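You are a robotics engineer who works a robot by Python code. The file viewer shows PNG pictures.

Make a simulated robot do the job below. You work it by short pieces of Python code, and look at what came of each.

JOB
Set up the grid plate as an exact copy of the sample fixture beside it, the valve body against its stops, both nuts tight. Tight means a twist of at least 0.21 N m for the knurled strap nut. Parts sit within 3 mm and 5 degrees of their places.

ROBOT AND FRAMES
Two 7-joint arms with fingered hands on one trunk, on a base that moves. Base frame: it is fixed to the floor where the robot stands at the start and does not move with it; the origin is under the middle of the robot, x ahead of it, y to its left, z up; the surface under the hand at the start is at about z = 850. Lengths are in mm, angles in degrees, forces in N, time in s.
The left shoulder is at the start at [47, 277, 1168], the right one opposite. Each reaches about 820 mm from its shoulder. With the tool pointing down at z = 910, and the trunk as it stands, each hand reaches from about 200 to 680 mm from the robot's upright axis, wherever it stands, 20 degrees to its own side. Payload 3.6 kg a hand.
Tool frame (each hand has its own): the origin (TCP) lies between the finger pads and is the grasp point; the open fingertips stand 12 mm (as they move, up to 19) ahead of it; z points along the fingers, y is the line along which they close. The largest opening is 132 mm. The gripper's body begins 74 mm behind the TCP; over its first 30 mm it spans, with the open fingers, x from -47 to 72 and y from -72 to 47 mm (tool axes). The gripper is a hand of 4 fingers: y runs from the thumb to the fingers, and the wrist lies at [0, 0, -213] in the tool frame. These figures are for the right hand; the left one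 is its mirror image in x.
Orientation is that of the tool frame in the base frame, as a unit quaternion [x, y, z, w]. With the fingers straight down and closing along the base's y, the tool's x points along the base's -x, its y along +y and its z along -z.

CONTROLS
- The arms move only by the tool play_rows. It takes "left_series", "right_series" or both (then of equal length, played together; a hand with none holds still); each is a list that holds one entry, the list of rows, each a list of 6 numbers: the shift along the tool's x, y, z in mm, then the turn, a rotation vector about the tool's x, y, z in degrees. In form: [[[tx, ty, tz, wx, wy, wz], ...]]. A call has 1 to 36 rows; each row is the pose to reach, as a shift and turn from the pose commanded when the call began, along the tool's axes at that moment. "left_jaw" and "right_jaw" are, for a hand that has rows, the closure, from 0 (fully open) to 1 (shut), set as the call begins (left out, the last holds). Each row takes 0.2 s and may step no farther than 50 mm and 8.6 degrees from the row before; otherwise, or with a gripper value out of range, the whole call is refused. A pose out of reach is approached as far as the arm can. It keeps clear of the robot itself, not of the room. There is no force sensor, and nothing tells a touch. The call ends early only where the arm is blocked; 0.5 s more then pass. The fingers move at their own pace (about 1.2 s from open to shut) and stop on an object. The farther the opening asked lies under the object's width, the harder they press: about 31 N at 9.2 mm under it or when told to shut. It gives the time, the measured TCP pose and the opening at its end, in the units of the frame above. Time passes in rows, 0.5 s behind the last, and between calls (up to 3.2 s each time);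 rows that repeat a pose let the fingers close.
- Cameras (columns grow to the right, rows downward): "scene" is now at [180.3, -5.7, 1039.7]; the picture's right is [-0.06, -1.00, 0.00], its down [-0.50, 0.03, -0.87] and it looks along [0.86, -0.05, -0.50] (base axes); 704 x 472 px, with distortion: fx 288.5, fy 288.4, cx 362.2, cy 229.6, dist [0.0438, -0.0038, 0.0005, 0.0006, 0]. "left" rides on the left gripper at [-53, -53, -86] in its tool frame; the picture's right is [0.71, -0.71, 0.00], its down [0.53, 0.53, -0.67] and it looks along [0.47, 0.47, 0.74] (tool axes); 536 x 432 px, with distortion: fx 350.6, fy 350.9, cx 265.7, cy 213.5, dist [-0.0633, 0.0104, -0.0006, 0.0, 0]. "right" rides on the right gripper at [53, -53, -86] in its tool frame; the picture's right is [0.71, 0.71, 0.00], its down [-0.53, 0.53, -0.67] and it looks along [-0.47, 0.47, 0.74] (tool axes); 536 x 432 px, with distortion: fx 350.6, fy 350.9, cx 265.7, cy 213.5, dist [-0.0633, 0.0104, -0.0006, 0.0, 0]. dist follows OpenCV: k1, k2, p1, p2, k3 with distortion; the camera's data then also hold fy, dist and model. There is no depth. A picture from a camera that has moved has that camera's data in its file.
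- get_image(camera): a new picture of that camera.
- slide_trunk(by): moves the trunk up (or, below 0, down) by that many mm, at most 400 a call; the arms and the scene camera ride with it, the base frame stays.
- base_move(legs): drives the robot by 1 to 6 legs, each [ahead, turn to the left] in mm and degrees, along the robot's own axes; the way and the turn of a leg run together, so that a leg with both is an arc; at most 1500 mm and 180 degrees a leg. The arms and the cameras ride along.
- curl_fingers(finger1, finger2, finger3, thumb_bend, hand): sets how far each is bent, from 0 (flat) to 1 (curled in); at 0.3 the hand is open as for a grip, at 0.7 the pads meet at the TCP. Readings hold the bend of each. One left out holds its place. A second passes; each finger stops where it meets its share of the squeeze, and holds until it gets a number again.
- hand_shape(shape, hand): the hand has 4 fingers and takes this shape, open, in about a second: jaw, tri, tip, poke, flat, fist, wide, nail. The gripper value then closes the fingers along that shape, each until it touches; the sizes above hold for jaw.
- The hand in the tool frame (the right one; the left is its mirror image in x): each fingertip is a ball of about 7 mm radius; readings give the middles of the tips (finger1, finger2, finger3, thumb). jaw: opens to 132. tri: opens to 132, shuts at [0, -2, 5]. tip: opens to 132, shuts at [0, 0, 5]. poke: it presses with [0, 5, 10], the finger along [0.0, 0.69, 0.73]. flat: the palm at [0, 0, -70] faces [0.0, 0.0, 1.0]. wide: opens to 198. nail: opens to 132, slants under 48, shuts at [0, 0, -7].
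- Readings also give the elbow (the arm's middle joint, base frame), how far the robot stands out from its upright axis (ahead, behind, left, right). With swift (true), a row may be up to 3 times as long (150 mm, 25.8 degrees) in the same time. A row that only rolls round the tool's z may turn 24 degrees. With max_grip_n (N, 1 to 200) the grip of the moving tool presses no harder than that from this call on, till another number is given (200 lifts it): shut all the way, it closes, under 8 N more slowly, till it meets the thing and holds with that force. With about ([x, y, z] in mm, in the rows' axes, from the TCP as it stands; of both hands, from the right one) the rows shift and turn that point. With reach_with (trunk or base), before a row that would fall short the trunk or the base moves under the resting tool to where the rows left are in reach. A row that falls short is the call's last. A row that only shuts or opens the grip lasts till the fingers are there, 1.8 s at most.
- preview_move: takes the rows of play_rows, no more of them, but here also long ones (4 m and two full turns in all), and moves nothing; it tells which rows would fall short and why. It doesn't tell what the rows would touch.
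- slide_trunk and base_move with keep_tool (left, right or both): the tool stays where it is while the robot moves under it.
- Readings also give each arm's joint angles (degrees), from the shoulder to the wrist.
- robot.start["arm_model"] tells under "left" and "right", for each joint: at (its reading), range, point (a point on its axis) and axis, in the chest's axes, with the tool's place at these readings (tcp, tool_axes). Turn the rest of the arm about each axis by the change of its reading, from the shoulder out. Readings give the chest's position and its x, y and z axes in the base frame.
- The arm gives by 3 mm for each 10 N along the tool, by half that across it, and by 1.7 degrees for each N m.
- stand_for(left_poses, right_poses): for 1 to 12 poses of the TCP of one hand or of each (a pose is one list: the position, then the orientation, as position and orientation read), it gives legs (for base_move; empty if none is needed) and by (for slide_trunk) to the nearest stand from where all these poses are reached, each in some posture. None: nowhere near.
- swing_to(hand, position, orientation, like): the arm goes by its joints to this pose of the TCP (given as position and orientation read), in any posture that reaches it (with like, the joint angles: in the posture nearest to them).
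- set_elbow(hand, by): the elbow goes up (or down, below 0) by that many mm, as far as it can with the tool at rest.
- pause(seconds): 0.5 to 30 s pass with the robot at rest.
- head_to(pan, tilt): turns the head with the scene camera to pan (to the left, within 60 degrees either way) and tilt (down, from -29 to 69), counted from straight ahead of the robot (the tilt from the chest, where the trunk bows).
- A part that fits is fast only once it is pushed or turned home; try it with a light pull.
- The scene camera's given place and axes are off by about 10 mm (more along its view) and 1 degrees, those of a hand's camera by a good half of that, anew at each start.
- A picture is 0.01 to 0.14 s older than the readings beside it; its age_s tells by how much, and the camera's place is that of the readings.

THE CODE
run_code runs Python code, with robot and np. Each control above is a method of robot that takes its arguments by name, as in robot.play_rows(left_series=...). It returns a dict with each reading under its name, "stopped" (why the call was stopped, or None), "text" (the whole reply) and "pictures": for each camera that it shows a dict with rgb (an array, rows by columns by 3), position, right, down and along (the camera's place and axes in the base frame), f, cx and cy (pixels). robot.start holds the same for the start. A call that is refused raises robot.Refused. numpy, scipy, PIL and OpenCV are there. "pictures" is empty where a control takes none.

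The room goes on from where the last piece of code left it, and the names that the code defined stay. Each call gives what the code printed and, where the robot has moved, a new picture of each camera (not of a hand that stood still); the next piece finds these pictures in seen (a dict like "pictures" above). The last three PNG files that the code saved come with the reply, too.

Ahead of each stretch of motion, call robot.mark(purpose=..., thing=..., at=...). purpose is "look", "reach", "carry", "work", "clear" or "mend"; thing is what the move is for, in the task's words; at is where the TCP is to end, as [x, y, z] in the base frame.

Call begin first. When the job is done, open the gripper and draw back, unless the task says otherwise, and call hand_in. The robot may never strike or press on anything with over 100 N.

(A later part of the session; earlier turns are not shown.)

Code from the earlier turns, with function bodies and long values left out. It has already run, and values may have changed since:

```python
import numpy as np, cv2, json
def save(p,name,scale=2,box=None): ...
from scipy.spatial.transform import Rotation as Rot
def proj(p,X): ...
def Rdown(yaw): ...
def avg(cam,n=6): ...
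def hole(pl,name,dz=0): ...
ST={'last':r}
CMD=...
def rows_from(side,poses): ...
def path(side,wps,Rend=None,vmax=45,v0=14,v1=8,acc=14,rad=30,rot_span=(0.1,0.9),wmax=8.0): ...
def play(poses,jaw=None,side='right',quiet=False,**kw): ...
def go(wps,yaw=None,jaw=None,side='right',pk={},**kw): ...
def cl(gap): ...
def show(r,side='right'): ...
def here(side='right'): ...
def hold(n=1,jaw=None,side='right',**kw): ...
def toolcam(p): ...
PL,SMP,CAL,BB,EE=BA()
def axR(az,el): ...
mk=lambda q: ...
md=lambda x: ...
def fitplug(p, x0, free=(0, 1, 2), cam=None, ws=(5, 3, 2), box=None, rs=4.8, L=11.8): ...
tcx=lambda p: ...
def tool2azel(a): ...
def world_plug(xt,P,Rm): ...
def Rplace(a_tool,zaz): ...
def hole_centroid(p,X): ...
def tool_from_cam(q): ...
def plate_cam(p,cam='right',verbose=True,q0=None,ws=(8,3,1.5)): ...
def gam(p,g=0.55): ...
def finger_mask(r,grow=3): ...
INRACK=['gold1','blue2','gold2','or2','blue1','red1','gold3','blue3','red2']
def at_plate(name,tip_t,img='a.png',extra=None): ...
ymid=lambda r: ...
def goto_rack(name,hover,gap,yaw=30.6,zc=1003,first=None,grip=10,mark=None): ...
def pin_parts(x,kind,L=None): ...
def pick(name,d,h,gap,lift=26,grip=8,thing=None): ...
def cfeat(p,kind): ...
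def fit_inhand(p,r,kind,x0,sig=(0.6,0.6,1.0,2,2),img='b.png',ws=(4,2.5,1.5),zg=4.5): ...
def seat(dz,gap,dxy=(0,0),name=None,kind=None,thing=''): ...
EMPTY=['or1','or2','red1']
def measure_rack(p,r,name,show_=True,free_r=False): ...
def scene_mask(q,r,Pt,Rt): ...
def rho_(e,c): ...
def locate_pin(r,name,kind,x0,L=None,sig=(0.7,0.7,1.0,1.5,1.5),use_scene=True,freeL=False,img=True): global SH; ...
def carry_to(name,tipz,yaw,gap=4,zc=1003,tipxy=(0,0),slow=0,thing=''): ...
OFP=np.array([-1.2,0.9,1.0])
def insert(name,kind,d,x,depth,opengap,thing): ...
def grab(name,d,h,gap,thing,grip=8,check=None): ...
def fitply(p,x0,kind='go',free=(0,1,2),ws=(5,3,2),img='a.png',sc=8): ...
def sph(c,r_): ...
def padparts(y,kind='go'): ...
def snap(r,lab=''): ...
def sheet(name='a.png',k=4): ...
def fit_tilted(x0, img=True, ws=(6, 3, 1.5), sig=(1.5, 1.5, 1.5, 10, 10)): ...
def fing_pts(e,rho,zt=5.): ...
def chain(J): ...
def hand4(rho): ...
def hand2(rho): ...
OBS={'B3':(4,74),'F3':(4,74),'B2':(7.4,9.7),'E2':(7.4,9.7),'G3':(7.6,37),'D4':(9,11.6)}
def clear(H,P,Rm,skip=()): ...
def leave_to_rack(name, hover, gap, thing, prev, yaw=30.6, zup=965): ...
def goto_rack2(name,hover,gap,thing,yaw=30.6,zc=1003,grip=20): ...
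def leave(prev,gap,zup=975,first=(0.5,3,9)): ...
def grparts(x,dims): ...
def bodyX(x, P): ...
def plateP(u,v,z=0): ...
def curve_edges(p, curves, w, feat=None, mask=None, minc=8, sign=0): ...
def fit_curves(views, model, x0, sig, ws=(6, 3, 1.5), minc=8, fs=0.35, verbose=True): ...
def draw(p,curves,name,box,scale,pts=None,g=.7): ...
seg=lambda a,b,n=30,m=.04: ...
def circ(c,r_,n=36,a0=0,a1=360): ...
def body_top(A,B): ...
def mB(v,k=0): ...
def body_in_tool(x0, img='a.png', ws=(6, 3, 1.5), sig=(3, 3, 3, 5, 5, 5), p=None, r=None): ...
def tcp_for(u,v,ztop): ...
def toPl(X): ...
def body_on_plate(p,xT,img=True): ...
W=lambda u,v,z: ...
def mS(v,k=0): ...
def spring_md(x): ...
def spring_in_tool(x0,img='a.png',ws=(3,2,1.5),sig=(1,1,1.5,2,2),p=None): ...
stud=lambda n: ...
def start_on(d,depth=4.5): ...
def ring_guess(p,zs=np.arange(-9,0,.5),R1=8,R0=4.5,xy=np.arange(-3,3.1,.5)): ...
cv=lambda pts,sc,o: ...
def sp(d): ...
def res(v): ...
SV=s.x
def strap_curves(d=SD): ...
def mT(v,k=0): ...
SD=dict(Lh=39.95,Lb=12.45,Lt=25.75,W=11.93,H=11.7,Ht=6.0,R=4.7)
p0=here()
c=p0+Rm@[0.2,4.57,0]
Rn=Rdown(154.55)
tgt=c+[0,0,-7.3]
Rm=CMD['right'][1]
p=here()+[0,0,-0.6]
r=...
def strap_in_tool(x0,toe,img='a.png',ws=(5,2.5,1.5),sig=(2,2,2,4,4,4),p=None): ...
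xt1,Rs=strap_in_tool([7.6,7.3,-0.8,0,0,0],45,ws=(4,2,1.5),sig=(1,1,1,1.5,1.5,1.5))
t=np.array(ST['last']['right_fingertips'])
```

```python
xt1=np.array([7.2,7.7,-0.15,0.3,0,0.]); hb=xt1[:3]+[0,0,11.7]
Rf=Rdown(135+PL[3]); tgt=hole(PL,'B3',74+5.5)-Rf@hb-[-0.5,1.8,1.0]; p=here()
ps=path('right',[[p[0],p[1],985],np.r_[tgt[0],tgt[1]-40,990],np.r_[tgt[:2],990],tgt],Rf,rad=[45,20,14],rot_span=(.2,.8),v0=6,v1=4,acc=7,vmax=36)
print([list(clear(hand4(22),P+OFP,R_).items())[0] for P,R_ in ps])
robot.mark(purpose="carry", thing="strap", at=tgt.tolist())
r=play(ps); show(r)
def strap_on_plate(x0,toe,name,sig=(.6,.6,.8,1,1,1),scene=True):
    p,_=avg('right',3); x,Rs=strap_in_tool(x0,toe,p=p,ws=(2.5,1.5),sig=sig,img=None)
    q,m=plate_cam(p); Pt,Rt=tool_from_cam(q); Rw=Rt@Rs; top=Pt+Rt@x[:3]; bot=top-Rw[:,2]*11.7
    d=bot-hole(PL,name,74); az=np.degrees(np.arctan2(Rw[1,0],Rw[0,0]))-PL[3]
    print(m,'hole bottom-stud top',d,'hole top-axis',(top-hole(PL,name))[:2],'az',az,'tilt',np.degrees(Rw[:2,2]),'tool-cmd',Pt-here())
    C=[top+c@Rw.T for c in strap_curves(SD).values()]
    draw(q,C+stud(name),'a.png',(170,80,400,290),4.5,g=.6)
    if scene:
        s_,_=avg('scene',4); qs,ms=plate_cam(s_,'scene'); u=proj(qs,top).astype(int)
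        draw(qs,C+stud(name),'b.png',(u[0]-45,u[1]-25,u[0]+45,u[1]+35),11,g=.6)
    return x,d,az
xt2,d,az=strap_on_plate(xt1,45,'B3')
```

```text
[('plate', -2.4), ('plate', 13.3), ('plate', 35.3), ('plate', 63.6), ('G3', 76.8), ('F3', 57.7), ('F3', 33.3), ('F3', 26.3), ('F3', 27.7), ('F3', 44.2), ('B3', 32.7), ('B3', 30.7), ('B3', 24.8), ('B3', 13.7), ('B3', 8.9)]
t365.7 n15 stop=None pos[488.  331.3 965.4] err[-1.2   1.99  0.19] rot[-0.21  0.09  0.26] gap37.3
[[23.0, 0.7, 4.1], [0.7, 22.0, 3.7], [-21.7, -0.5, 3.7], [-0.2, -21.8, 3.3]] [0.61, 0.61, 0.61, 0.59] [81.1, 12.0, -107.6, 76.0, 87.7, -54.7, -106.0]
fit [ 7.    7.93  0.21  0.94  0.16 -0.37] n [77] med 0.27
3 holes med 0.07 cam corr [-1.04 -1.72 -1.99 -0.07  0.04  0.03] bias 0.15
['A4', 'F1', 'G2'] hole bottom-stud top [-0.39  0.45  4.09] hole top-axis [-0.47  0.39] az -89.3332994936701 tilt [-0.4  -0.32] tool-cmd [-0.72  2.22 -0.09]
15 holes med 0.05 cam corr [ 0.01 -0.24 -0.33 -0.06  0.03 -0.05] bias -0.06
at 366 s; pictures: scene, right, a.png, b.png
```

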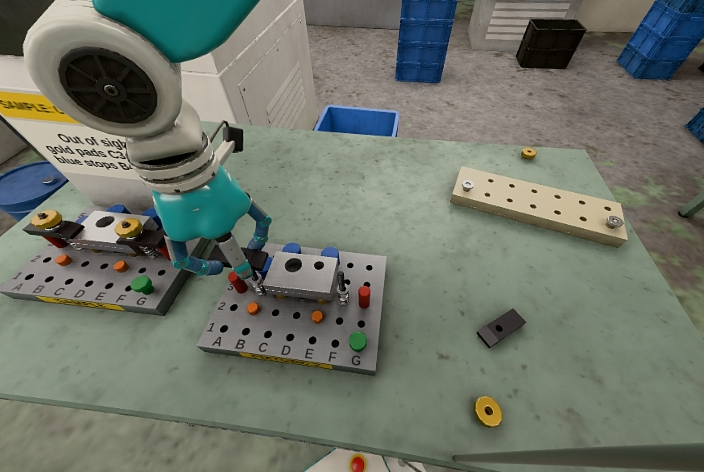

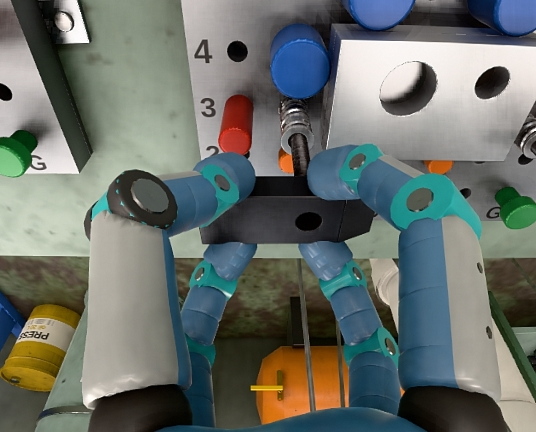

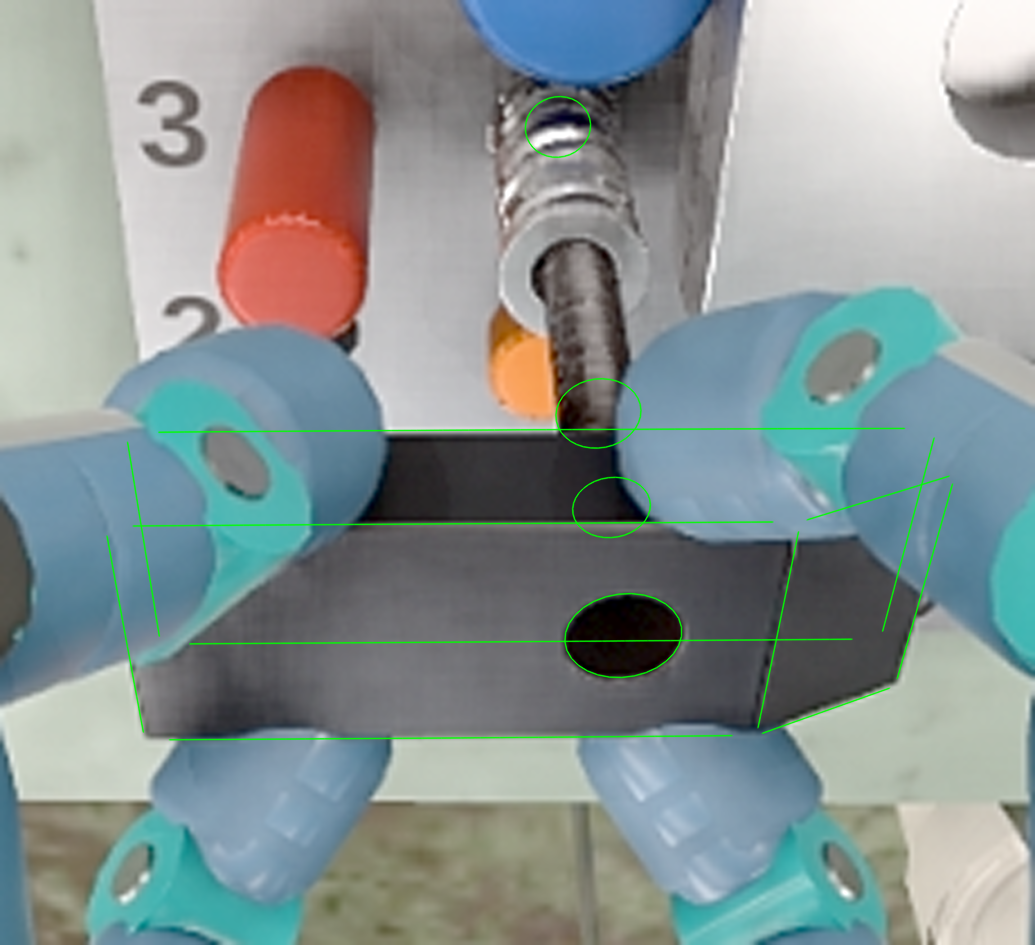

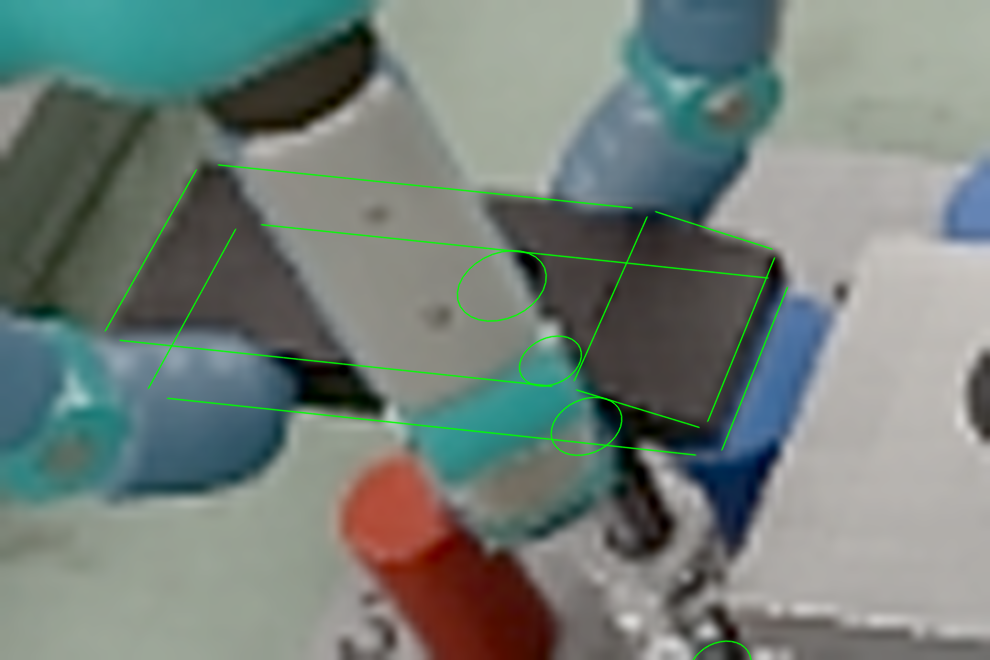

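```python
r=start_on(np.array([-0.1,0.3,4.3]),5); show(r)
xt3,d,az=strap_on_plate(xt2,45,'B3',scene=False)
ok=np.abs(xt3[:3]-xt2[:3]).max()<0.7 and d[2]<-3.6; print(ok)
if ok:
    Rm=CMD['right'][1]; p=here()-np.r_[np.clip(d[:2],-.6,.6),0]; H=74+d[2]-38.0
    robot.mark(purpose="carry", thing="strap", at=(p-[0,0,H]).tolist())
    r=play([(p+[0,0,-z*H],Rm) for z in (.1,.25,.45,.66,.83,.94,1)]); show(r)
    xt4,d,az=strap_on_plate(xt3,45,'B3',scene=False); print('bottom above plate',74+d[2])
```

```text
t367.2 n5 stop=None pos[488.9 330.1 956. ] err[-0.4   1.09  0.09] rot[-0.17  0.19 -0.25] gap37.0
[[23.0, 0.7, 4.1], [0.7, 22.0, 3.7], [-21.7, -0.5, 3.7], [-0.6, -22.2, 4.1]] [0.61, 0.61, 0.61, 0.59] [80.0, 11.3, -107.8, 74.4, 87.4, -54.4, -106.2]
fit [ 6.99  7.9   0.19  0.81  0.29 -0.41] n [77] med 0.27
2 holes med 0.05 cam corr [-1.65 -0.67 -0.18 -0.    0.09 -0.12] bias 0.15
['A4', 'F1'] hole bottom-stud top [ 0.21  0.44 -4.28] hole top-axis [0.11 0.39] az -89.82893775036796 tilt [-0.5  -0.23] tool-cmd [-0.16  2.5   0.83]
True
t369.1 n7 stop=None pos[488.8 331.  924.5] err[-0.29  2.43  0.31] rot[-0.17  0.19 -0.25] gap37.0
[[23.0, 0.7, 4.1], [0.7, 22.0, 3.7], [-21.7, -0.5, 3.7], [-0.6, -22.2, 4.1]] [0.61, 0.61, 0.61, 0.59] [75.9, 8.6, -108.7, 68.5, 86.2, -53.0, -108.7]
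fit [ 7.07  7.84  0.15  0.68  0.2  -0.51] n [68] med 0.22
6 holes med 0.08 cam corr [-1.24 -1.03 -1.23 -0.13 -0.04  0.03] bias 0.21
['A4', 'A5', 'B5', 'D1', 'D5', 'F1'] hole bottom-stud top [  0.09   0.3  -36.16] hole top-axis [0.03 0.27] az -89.68465874525461 tilt [-0.26 -0.12] tool-cmd [-0.13  2.82  0.62]
bottom above plate 37.838890204981226
at 369 s; pictures: scene, right, a.png
```

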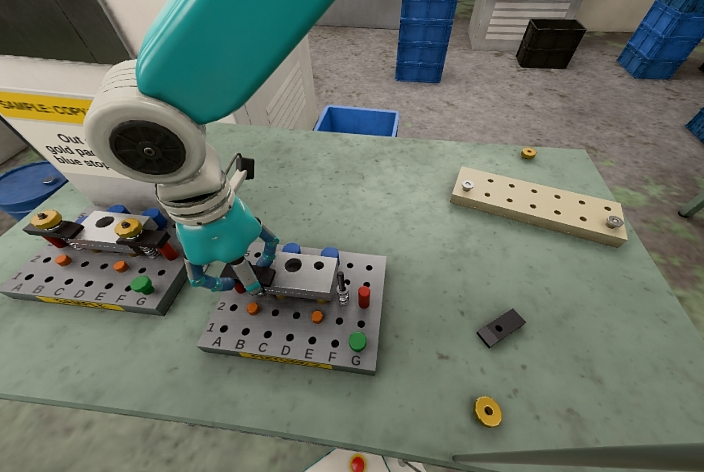

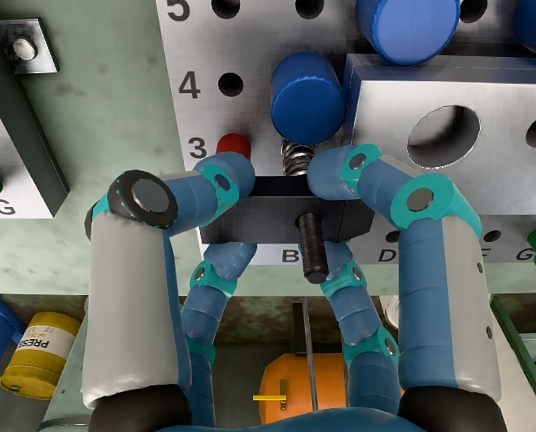

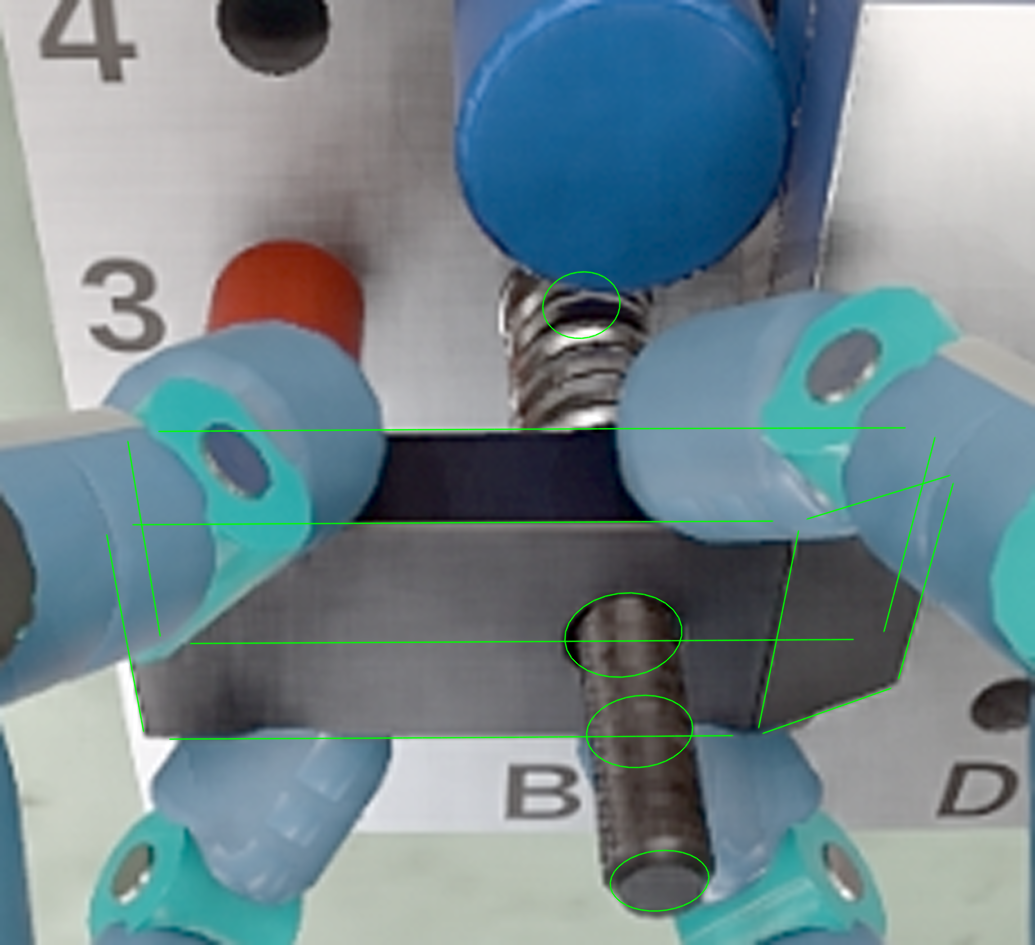

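```python
robot.mark(purpose="clear", thing="strap", at=here().tolist())
r=hold(2,cl(50)); show(r)
xt5,d,az=strap_on_plate(xt4,45,'B3',sig=(1.5,1.5,1.5,3,3,3),scene=False); print('bottom above plate',74+d[2])
```

```text
t370.4 n2 stop=None pos[488.  331.2 925.2] err[-1.09  2.63  1.01] rot[-0.06  0.15 -0.25] gap49.0
[[31.4, -0.9, 4.9], [-0.1, 32.3, 3.8], [-31.5, 0.1, 4.7], [-0.2, -31.5, 5.2]] [0.55, 0.55, 0.55, 0.55] [76.0, 8.7, -108.6, 68.6, 86.2, -53.0, -108.6]
fit [ 6.68  7.87  1.47  0.61 -0.38  0.25] n [87] med 0.3
5 holes med 0.08 cam corr [-1.57 -1.27 -0.19 -0.09  0.03 -0.04] bias 0.24
['A4', 'A5', 'B5', 'D1', 'D5'] hole bottom-stud top [ -0.18   0.58 -36.85] hole top-axis [-0.15  0.47] az -90.46112055849886 tilt [ 0.17 -0.51] tool-cmd [0.   2.78 1.25]
bottom above plate 37.1475502606163
at 370 s; pictures: scene, right, a.png
```

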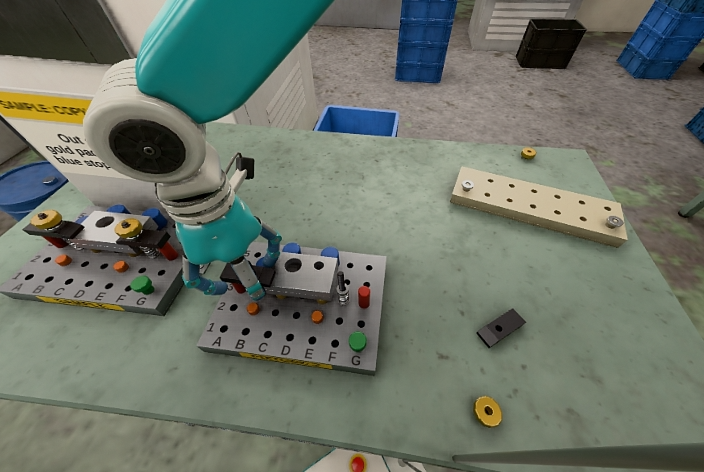

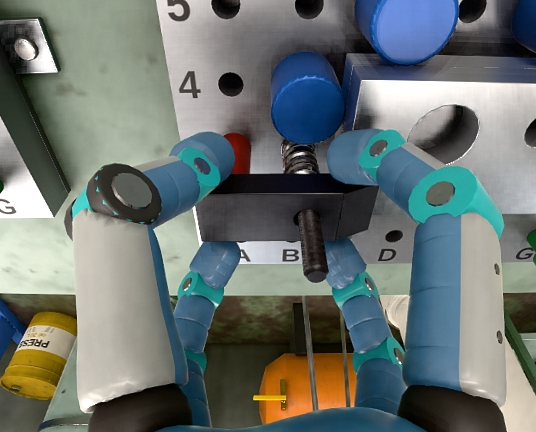

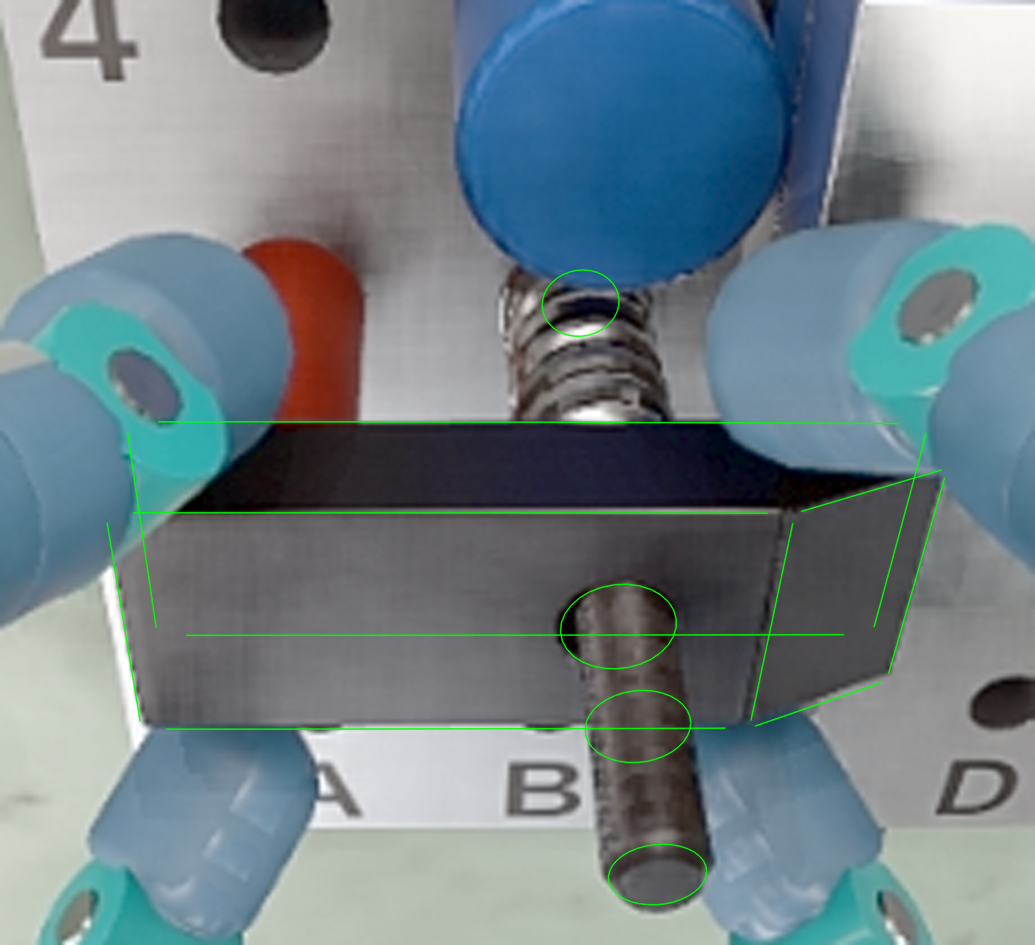

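```python
x2=np.r_[SV[3:5],SV[6],SV[5]]; c=bodyX(x2,[[-9,0,0]])[0]; tgt=c+[0,0,36]-[-1.5,1.0,1.2]; p=here()
ps=path('right',[[p[0],p[1],988],[490,120,985],[tgt[0],tgt[1]+15,955],tgt],Rdown(x2[3]+45),rad=[18,50,30],rot_span=(.25,.9),v0=10,v1=5,acc=10)
print([list(clear(hand4(33),P+OFP,R_).items())[0] for P,R_ in ps])
pv=robot.preview_move(right_series=[rows_from('right',ps+[(tgt-[0,0,35],ps[-1][1])])]); print(pv['text'][:300])
if 'every row' in pv['text']:
    robot.mark(purpose="reach", thing="strap", at=tgt.tolist())
    r=play(ps,cl(52)); show(r)
    pp,_=avg('right',3); tc=toolcam(pp)
    xt1,Rs=strap_in_tool([-6.36,-6.36,36,0,0,0],225,ws=(9,4,2,1.5),sig=(3,3,2,.3,.3,2),p=pp,img=None)
    draw(tc,[xt1[:3]+c_@Rs.T for c_ in strap_curves(SD).values()],'a.png',(170,80,390,220),5,g=.6)
```

```text
[('B3', 14.7), ('B3', 16.4), ('B3', 34.4), ('B3', 35.4), ('F3', 30.4), ('F3', 29.8), ('F3', 31.5), ('F3', 58.7), ('G3', 80.5), ('plate', 74.8), ('plate', 57.9), ('plate', 34.2), ('plate', 17.7), ('plate', 9.9)]
every row is in reach
right fingertips at the last pose, as now bent (base frame): [[525.0, -29.0, 858.0], [491.0, -57.0, 858.0], [463.0, -21.0, 858.0], [498.0, 6.0, 858.0]]
t373.7 n14 stop=None pos[493.3 -25.2 900.1] err[-3.12  0.28  2.76] rot[ 0.23 -0.01 -0.02] gap51.6
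[[33.3, 0.4, 5.4], [0.0, 33.3, 5.9], [-31.5, 0.1, 4.7], [0.3, -32.9, 4.6]] [0.54, 0.54, 0.54, 0.54] [61.7, 53.9, -129.7, 124.6, 25.1, -48.8, -110.3]
fit [-7.01 -4.02 39.13 -0.15 -0.11  0.22] n [120] med 0.16
at 374 s; pictures: scene, right, a.png
```

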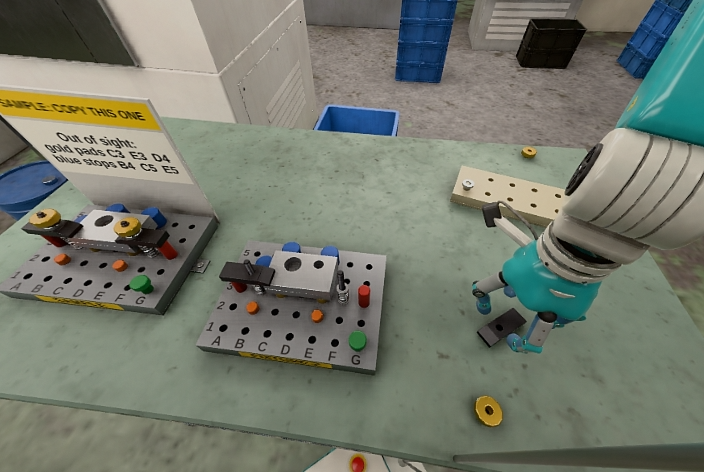

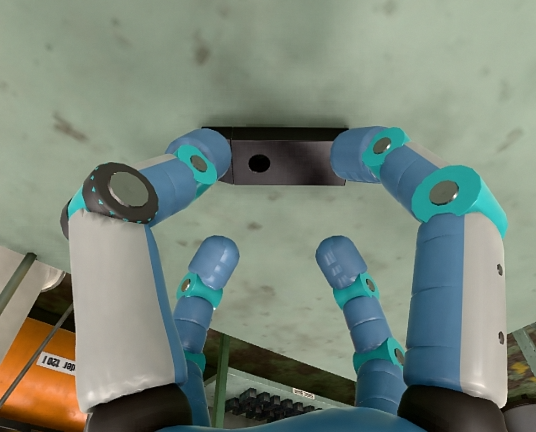

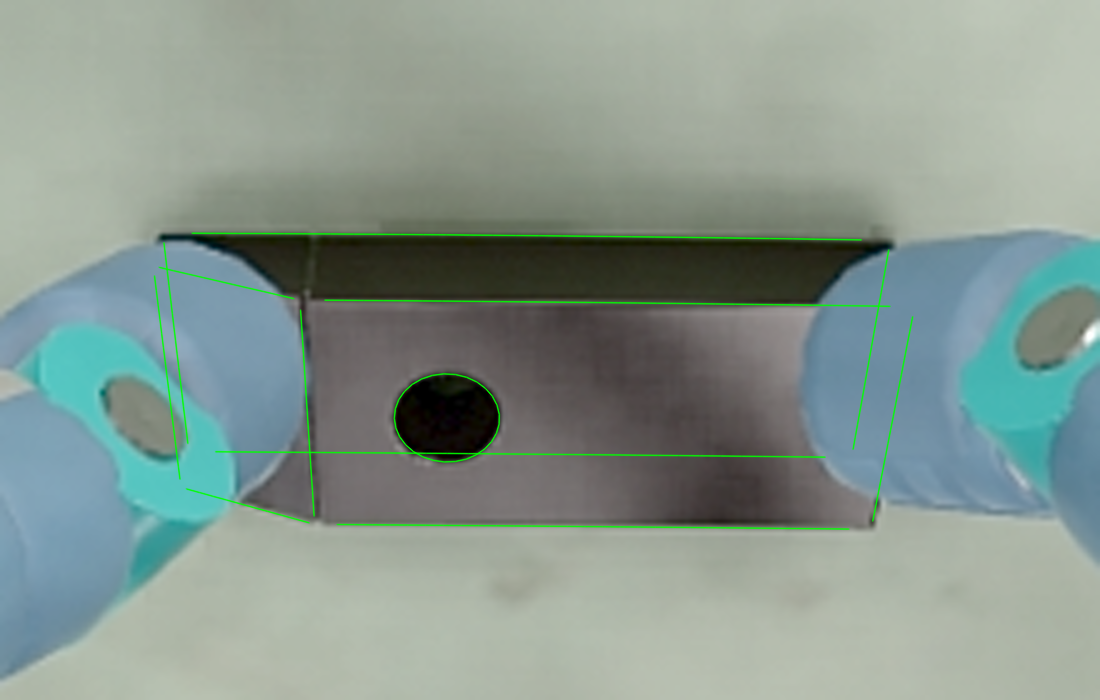

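```python
Rm=CMD['right'][1]; tgt=here()+Rm@[-0.3,2.0,36.3]
robot.mark(purpose="reach", thing="strap", at=tgt.tolist())
r=go([tgt+[0,0,20],tgt],pk=dict(vmax=18,v0=10,v1=3,acc=4)); show(r)
xt1,Rs=strap_in_tool([-6.36,-6.36,2.2,0,0,0],225,ws=(6,3,1.5),sig=(3,3,2,.3,.3,2))
```

```text
t374.8 n4 stop=None pos[493.8 -27.3 863.2] err[-2.09  0.13  2.16] rot[ 0.1  -0.24 -0.25] gap51.6
[[33.3, 0.4, 5.4], [0.7, 33.3, 4.7], [-31.5, 0.1, 4.7], [0.3, -32.9, 4.6]] [0.54, 0.54, 0.55, 0.54] [57.4, 50.4, -129.2, 117.0, 23.6, -45.9, -110.0]
fit [-7.61 -6.69  1.23 -0.09  0.03  0.3 ] n [128] med 0.19
at 375 s; pictures: scene, right, a.png
```

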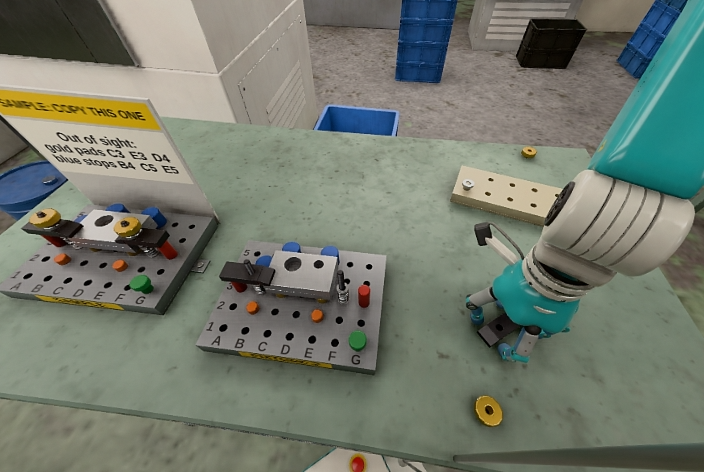

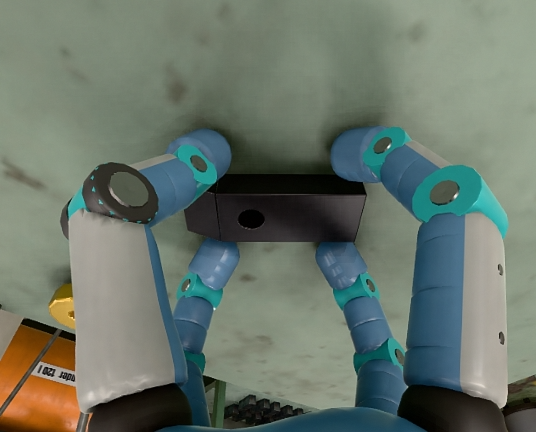

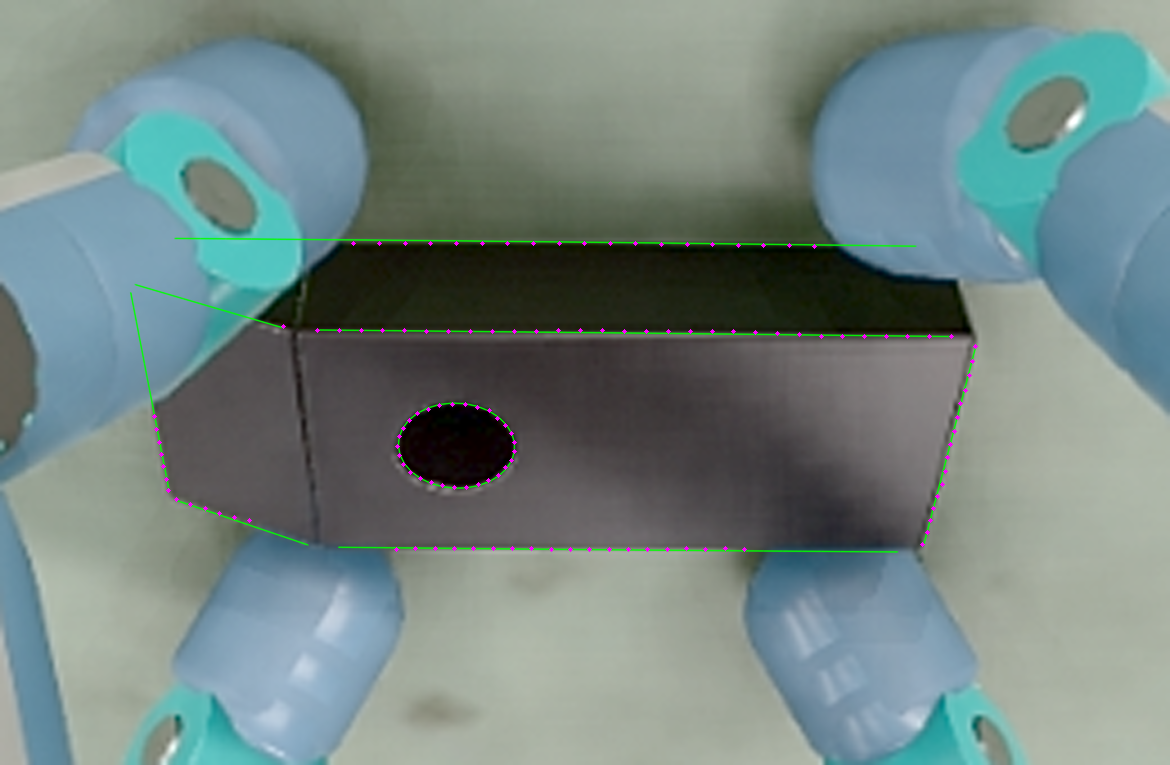

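```python
Rm=CMD['right'][1]; p=here()+Rm@[-0.6,0,0.2]
r=play([(p,Rm)]*3,cl(23),max_grip_n=24); show(r); t=np.array(r['right_fingertips'])
xt1,Rs=strap_in_tool([-7,-6.6,0,0,0,0],225,ws=(6,3,1.5),sig=(1.5,1.5,1,1,1,1.5))
ts=(t-xt1[:3])@Rs; print('tips in strap frame',ts)
if np.abs(ts[:,1]).max()<18.3 and ts[:,2].max()<-2.2:
    hb=xt1[:3]+[0,0,11.7]; Rf=Rdown(135+PL[3]); tgt=hole(PL,'F3',74+5.5)-Rf@hb-[-0.6,2.0,1.0]; p=here()
    ps=path('right',[[p[0],p[1],985],np.r_[tgt[0],tgt[1]-40,990],np.r_[tgt[:2],990],tgt],Rf,rad=[45,20,14],rot_span=(.2,.8),v0=4,v1=4,acc=7,vmax=36)
    robot.mark(purpose="carry", thing="strap", at=tgt.tolist())
    r=play(ps); show(r)
    xt2,d,az=strap_on_plate(xt1,225,'F3')
```

```text
t376.2 n3 stop=None pos[493.7 -26.1 862.3] err[-1.6   1.26  1.46] rot[-0.11  0.01 -0.13] gap36.0
[[21.5, -0.7, 3.4], [0.2, 21.8, 3.3], [-23.4, -0.2, 3.7], [0.2, -22.1, 3.8]] [0.61, 0.61, 0.61, 0.6] [57.4, 50.0, -129.2, 116.8, 23.9, -45.9, -110.0]
fit [-7.41 -5.32 -0.07  0.4   0.52 -0.94] n [76] med 0.2
tips in strap frame [[-23.98 -16.75  -3.7 ]
 [-24.32  14.23  -3.24]
 [  7.94  14.83  -3.58]
 [  6.21 -17.31  -4.06]]
t379.6 n14 stop=None pos[490.8 189.8 966.7] err[-1.69  0.19  1.41] rot[0.24 0.28 0.  ] gap36.0
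[[21.5, -0.7, 3.4], [0.2, 21.8, 3.3], [-23.4, -0.2, 3.7], [0.2, -22.1, 3.8]] [0.61, 0.61, 0.61, 0.6] [70.7, 35.0, -103.6, 109.7, 63.5, -61.3, -90.6]
fit [-7.39 -5.26  0.1   0.56  0.41 -0.99] n [78] med 0.27
4 holes med 0.1 cam corr [-1.32 -2.   -0.66 -0.05 -0.04 -0.03] bias 0.08
['A1', 'B1', 'F4', 'G4'] hole bottom-stud top [ 1.2  -0.72  5.65] hole top-axis [ 1.14 -0.79] az 91.089200272948 tilt [-0.29 -0.35] tool-cmd [0.57 1.27 1.27]
13 holes med 0.06 cam corr [-0.27 -0.37 -0.45 -0.07  0.07 -0.06] bias -0.07
at 380 s; pictures: scene, right, a.png, b.png
```

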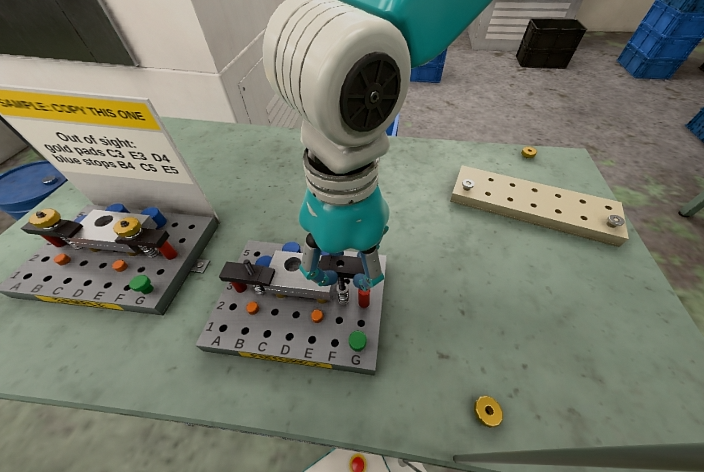

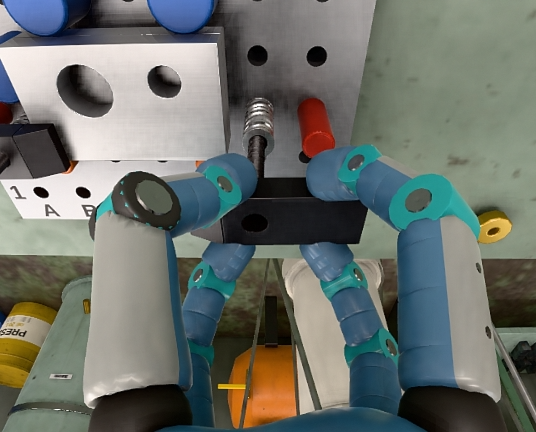

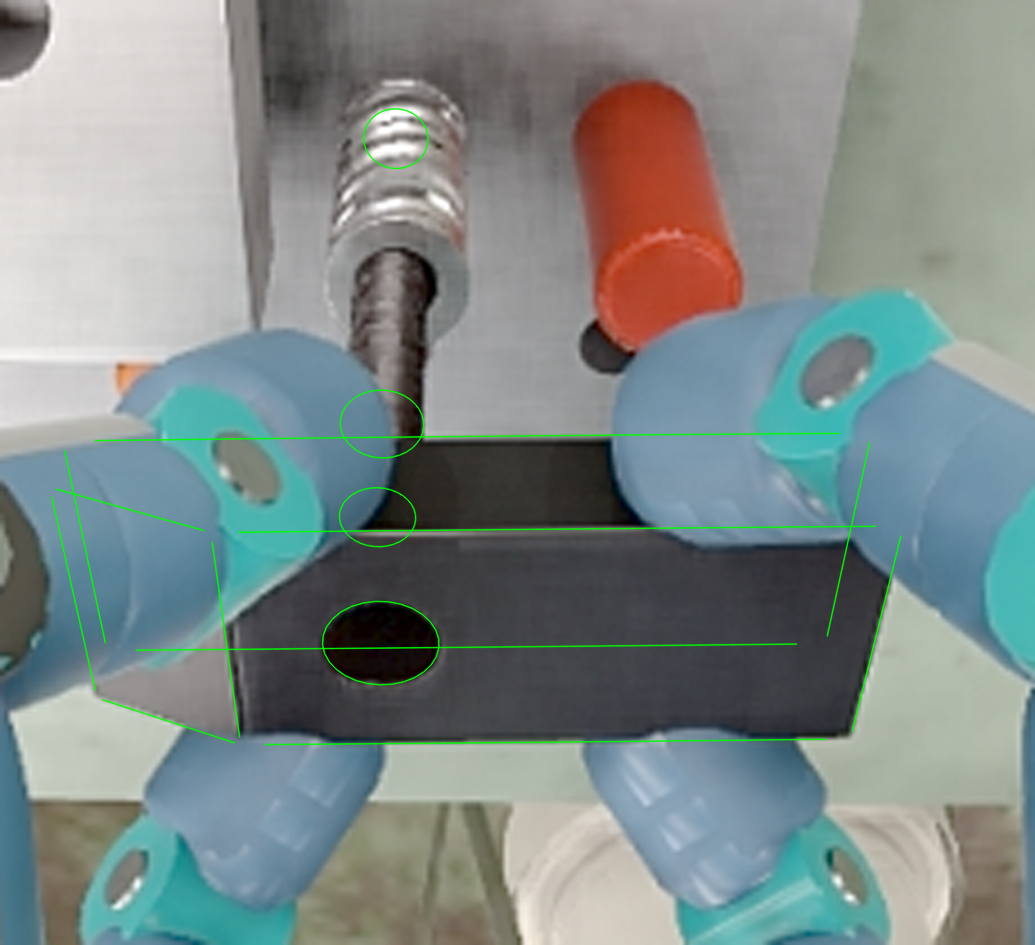

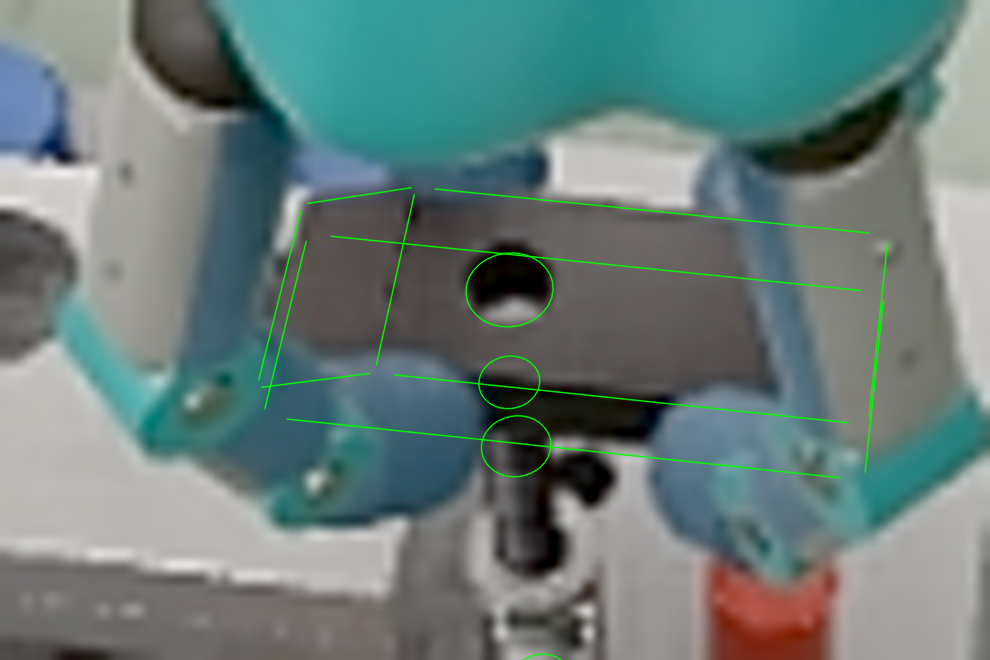

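```python
r=start_on(np.array([1.55,-0.72,6.0]),5); show(r)
xt3,d,az=strap_on_plate(xt2,225,'F3',scene=False)
ok=np.abs(xt3[:3]-xt2[:3]).max()<0.7 and d[2]<-3.6; print(ok)
if ok:
    Rm=Rot.from_euler('z',-(az-90)*.8,degrees=True).as_matrix()@CMD['right'][1]; p=here()-np.r_[np.clip(d[:2]+[.3,0],-.6,.6),0]; H=74+d[2]-37.3
    robot.mark(purpose="carry", thing="strap", at=(p-[0,0,H]).tolist())
    r=play([(p+[0,0,-z*H],Rm) for z in (.1,.25,.45,.66,.83,.94,1)]); show(r)
    xt4,d,az=strap_on_plate(xt3,225,'F3',scene=False); print('bottom above plate',74+d[2])
    if 74+d[2]<39:
        robot.mark(purpose="clear", thing="strap", at=here().tolist())
        r=hold(2,cl(50)); show(r)
        xt5,d,az=strap_on_plate(xt4,225,'F3',sig=(1.5,1.5,1.5,3,3,3),scene=False); print('bottom above plate',74+d[2])
```

```text
t381.1 n5 stop=None pos[489.5 189.5 954.9] err[-1.44 -0.83  0.61] rot[0.24 0.28 0.  ] gap36.0
[[21.5, -0.7, 3.4], [0.2, 21.8, 3.3], [-23.4, -0.2, 3.7], [0.2, -22.1, 3.8]] [0.61, 0.61, 0.61, 0.6] [69.5, 33.9, -104.1, 108.0, 62.5, -60.7, -90.6]
fit [-7.4  -5.22  0.15  0.56  0.39 -1.01] n [78] med 0.24
4 holes med 0.08 cam corr [-1.63 -1.25 -1.24 -0.04 -0.11 -0.05] bias 0.1
['A1', 'B1', 'F4', 'G4'] hole bottom-stud top [-1.12 -0.12 -6.08] hole top-axis [-1.17 -0.2 ] az 91.08038730269251 tilt [-0.27 -0.4 ] tool-cmd [-0.15  1.16  0.59]
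True
t383.0 n7 stop=None pos[489.9 189.9 923.8] err[-1.64 -0.55  0.13] rot[0.13 0.32 0.1 ] gap36.0
[[21.5, -0.7, 3.4], [0.2, 21.8, 3.3], [-23.4, -0.2, 3.7], [0.2, -22.1, 3.8]] [0.61, 0.61, 0.61, 0.6] [66.4, 31.6, -105.3, 103.0, 60.5, -58.5, -91.3]
fit [-7.26 -4.87  0.45  0.56 -0.52 -0.46] n [71] med 0.28
7 holes med 0.11 cam corr [-0.76  0.11 -1.11 -0.08  0.14  0.09] bias 0.21
['A1', 'B1', 'D5', 'F4', 'F5', 'G4', 'G5'] hole bottom-stud top [ -0.82  -0.08 -36.53] hole top-axis [-0.72 -0.24] az 89.81185765264595 tilt [ 0.53 -0.77] tool-cmd [-0.26  1.33  1.08]
bottom above plate 37.470083019808044
t384.6 n2 stop=None pos[490.5 191.1 925.6] err[-1.04  0.65  1.93] rot[0.13 0.32 0.1 ] gap49.0
[[32.0, 0.4, 4.7], [-0.3, 31.9, 6.2], [-32.5, -0.4, 5.1], [0.3, -31.7, 6.0]] [0.55, 0.55, 0.55, 0.55] [66.4, 31.7, -105.3, 103.1, 60.5, -58.6, -91.2]
fit [-7.25 -4.94  1.48 -0.25 -1.44 -0.21] n [108] med 0.21
8 holes med 0.14 cam corr [-0.67 -1.75 -1.36 -0.08  0.08  0.07] bias 0.21
['A1', 'B1', 'D1', 'D5', 'F4', 'F5', 'G4', 'G5'] hole bottom-stud top [ -0.87  -0.09 -37.03] hole top-axis [-0.53 -0.27] az 89.54294051992063 tilt [ 1.68 -0.88] tool-cmd [-0.11  1.26  1.61]
bottom above plate 36.968041007801276
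at 385 s; pictures: scene, right, a.png
```

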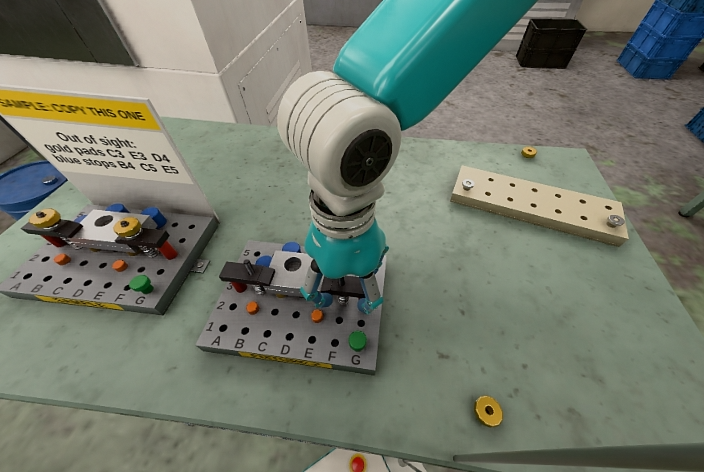

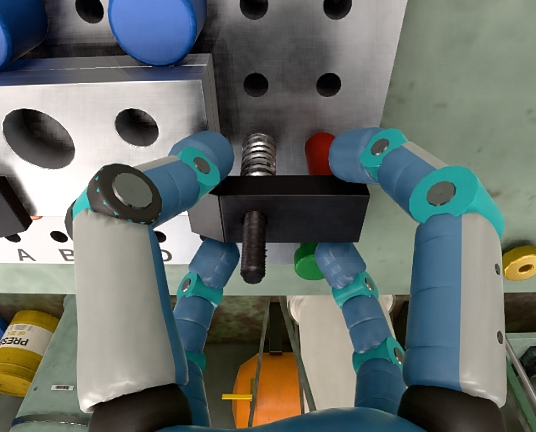

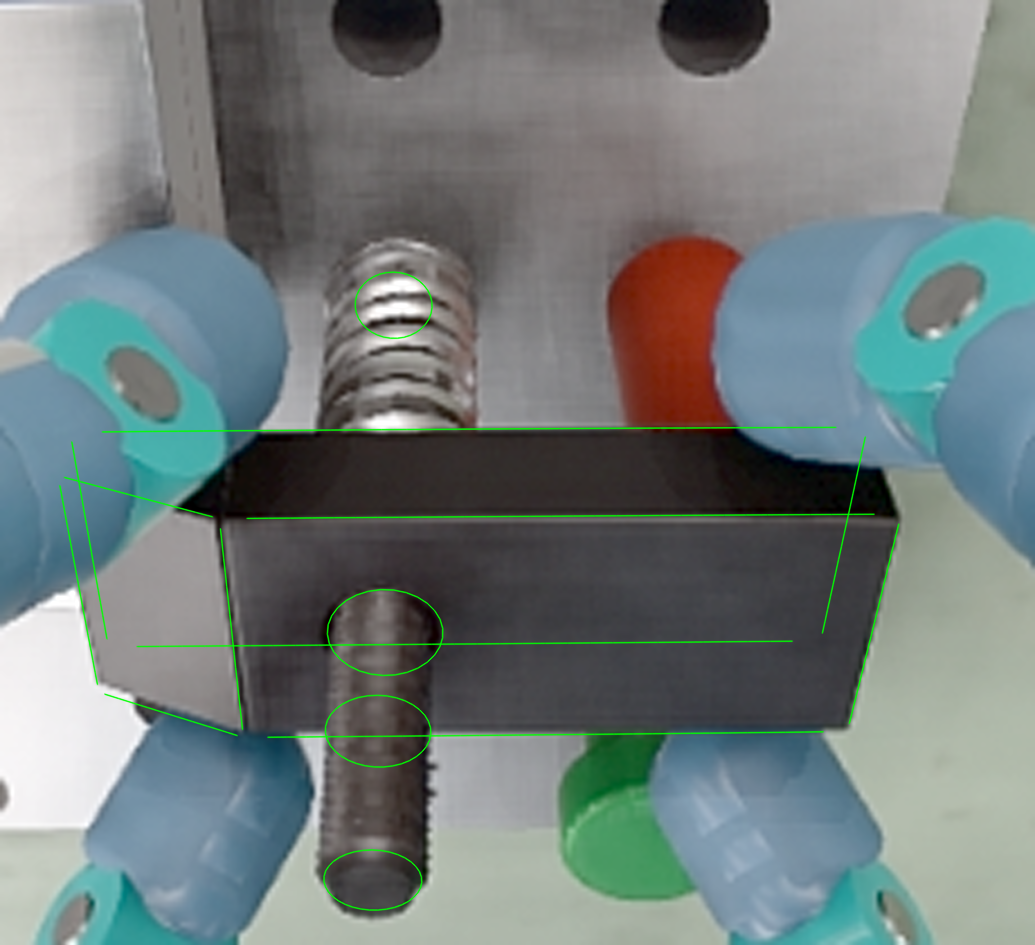

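```python
OBS['sB']=None; del OBS['sB']
if 'green' not in EMPTY: EMPTY.append('green')
print(INRACK,EMPTY)
r=goto_rack('w1',48,38,yaw=75.6,zc=992,grip=16,mark='washer'); show(r)
pa,_=avg('right',3); d,rk=measure_rack(pa,r,'w1',show_=False); RW1=pa
save(gam(pa,.9),'a.png',8,(225,110,335,220))
```

```text
[] ['or1', 'or2', 'red1', 'gold1', 'gold2', 'gold3', 'blue1', 'blue2', 'blue3', 'red2', 'green']
t388.1 n15 stop=None pos[758.9   6.3 920.5] err[-0.5  -0.13  0.  ] rot[0.09 0.07 0.18] gap38.0
[[25.5, -0.4, 5.0], [0.2, 25.7, 4.8], [-26.3, -0.4, 5.6], [-0.1, -26.1, 4.7]] [0.58, 0.58, 0.58, 0.59] [56.0, 63.6, -98.1, 81.3, 86.4, -44.5, -95.9]
rack [737.69 -71.56 873.53 -14.44   5.52] med 0.07 {'or1': 82, 'gold1': 84, 'blue1': 56} own None rel [ -0.48  -0.26 -47.68] cam-cmd [-1.28 -0.26  0.71]
at 388 s; pictures: scene, right, a.png
```

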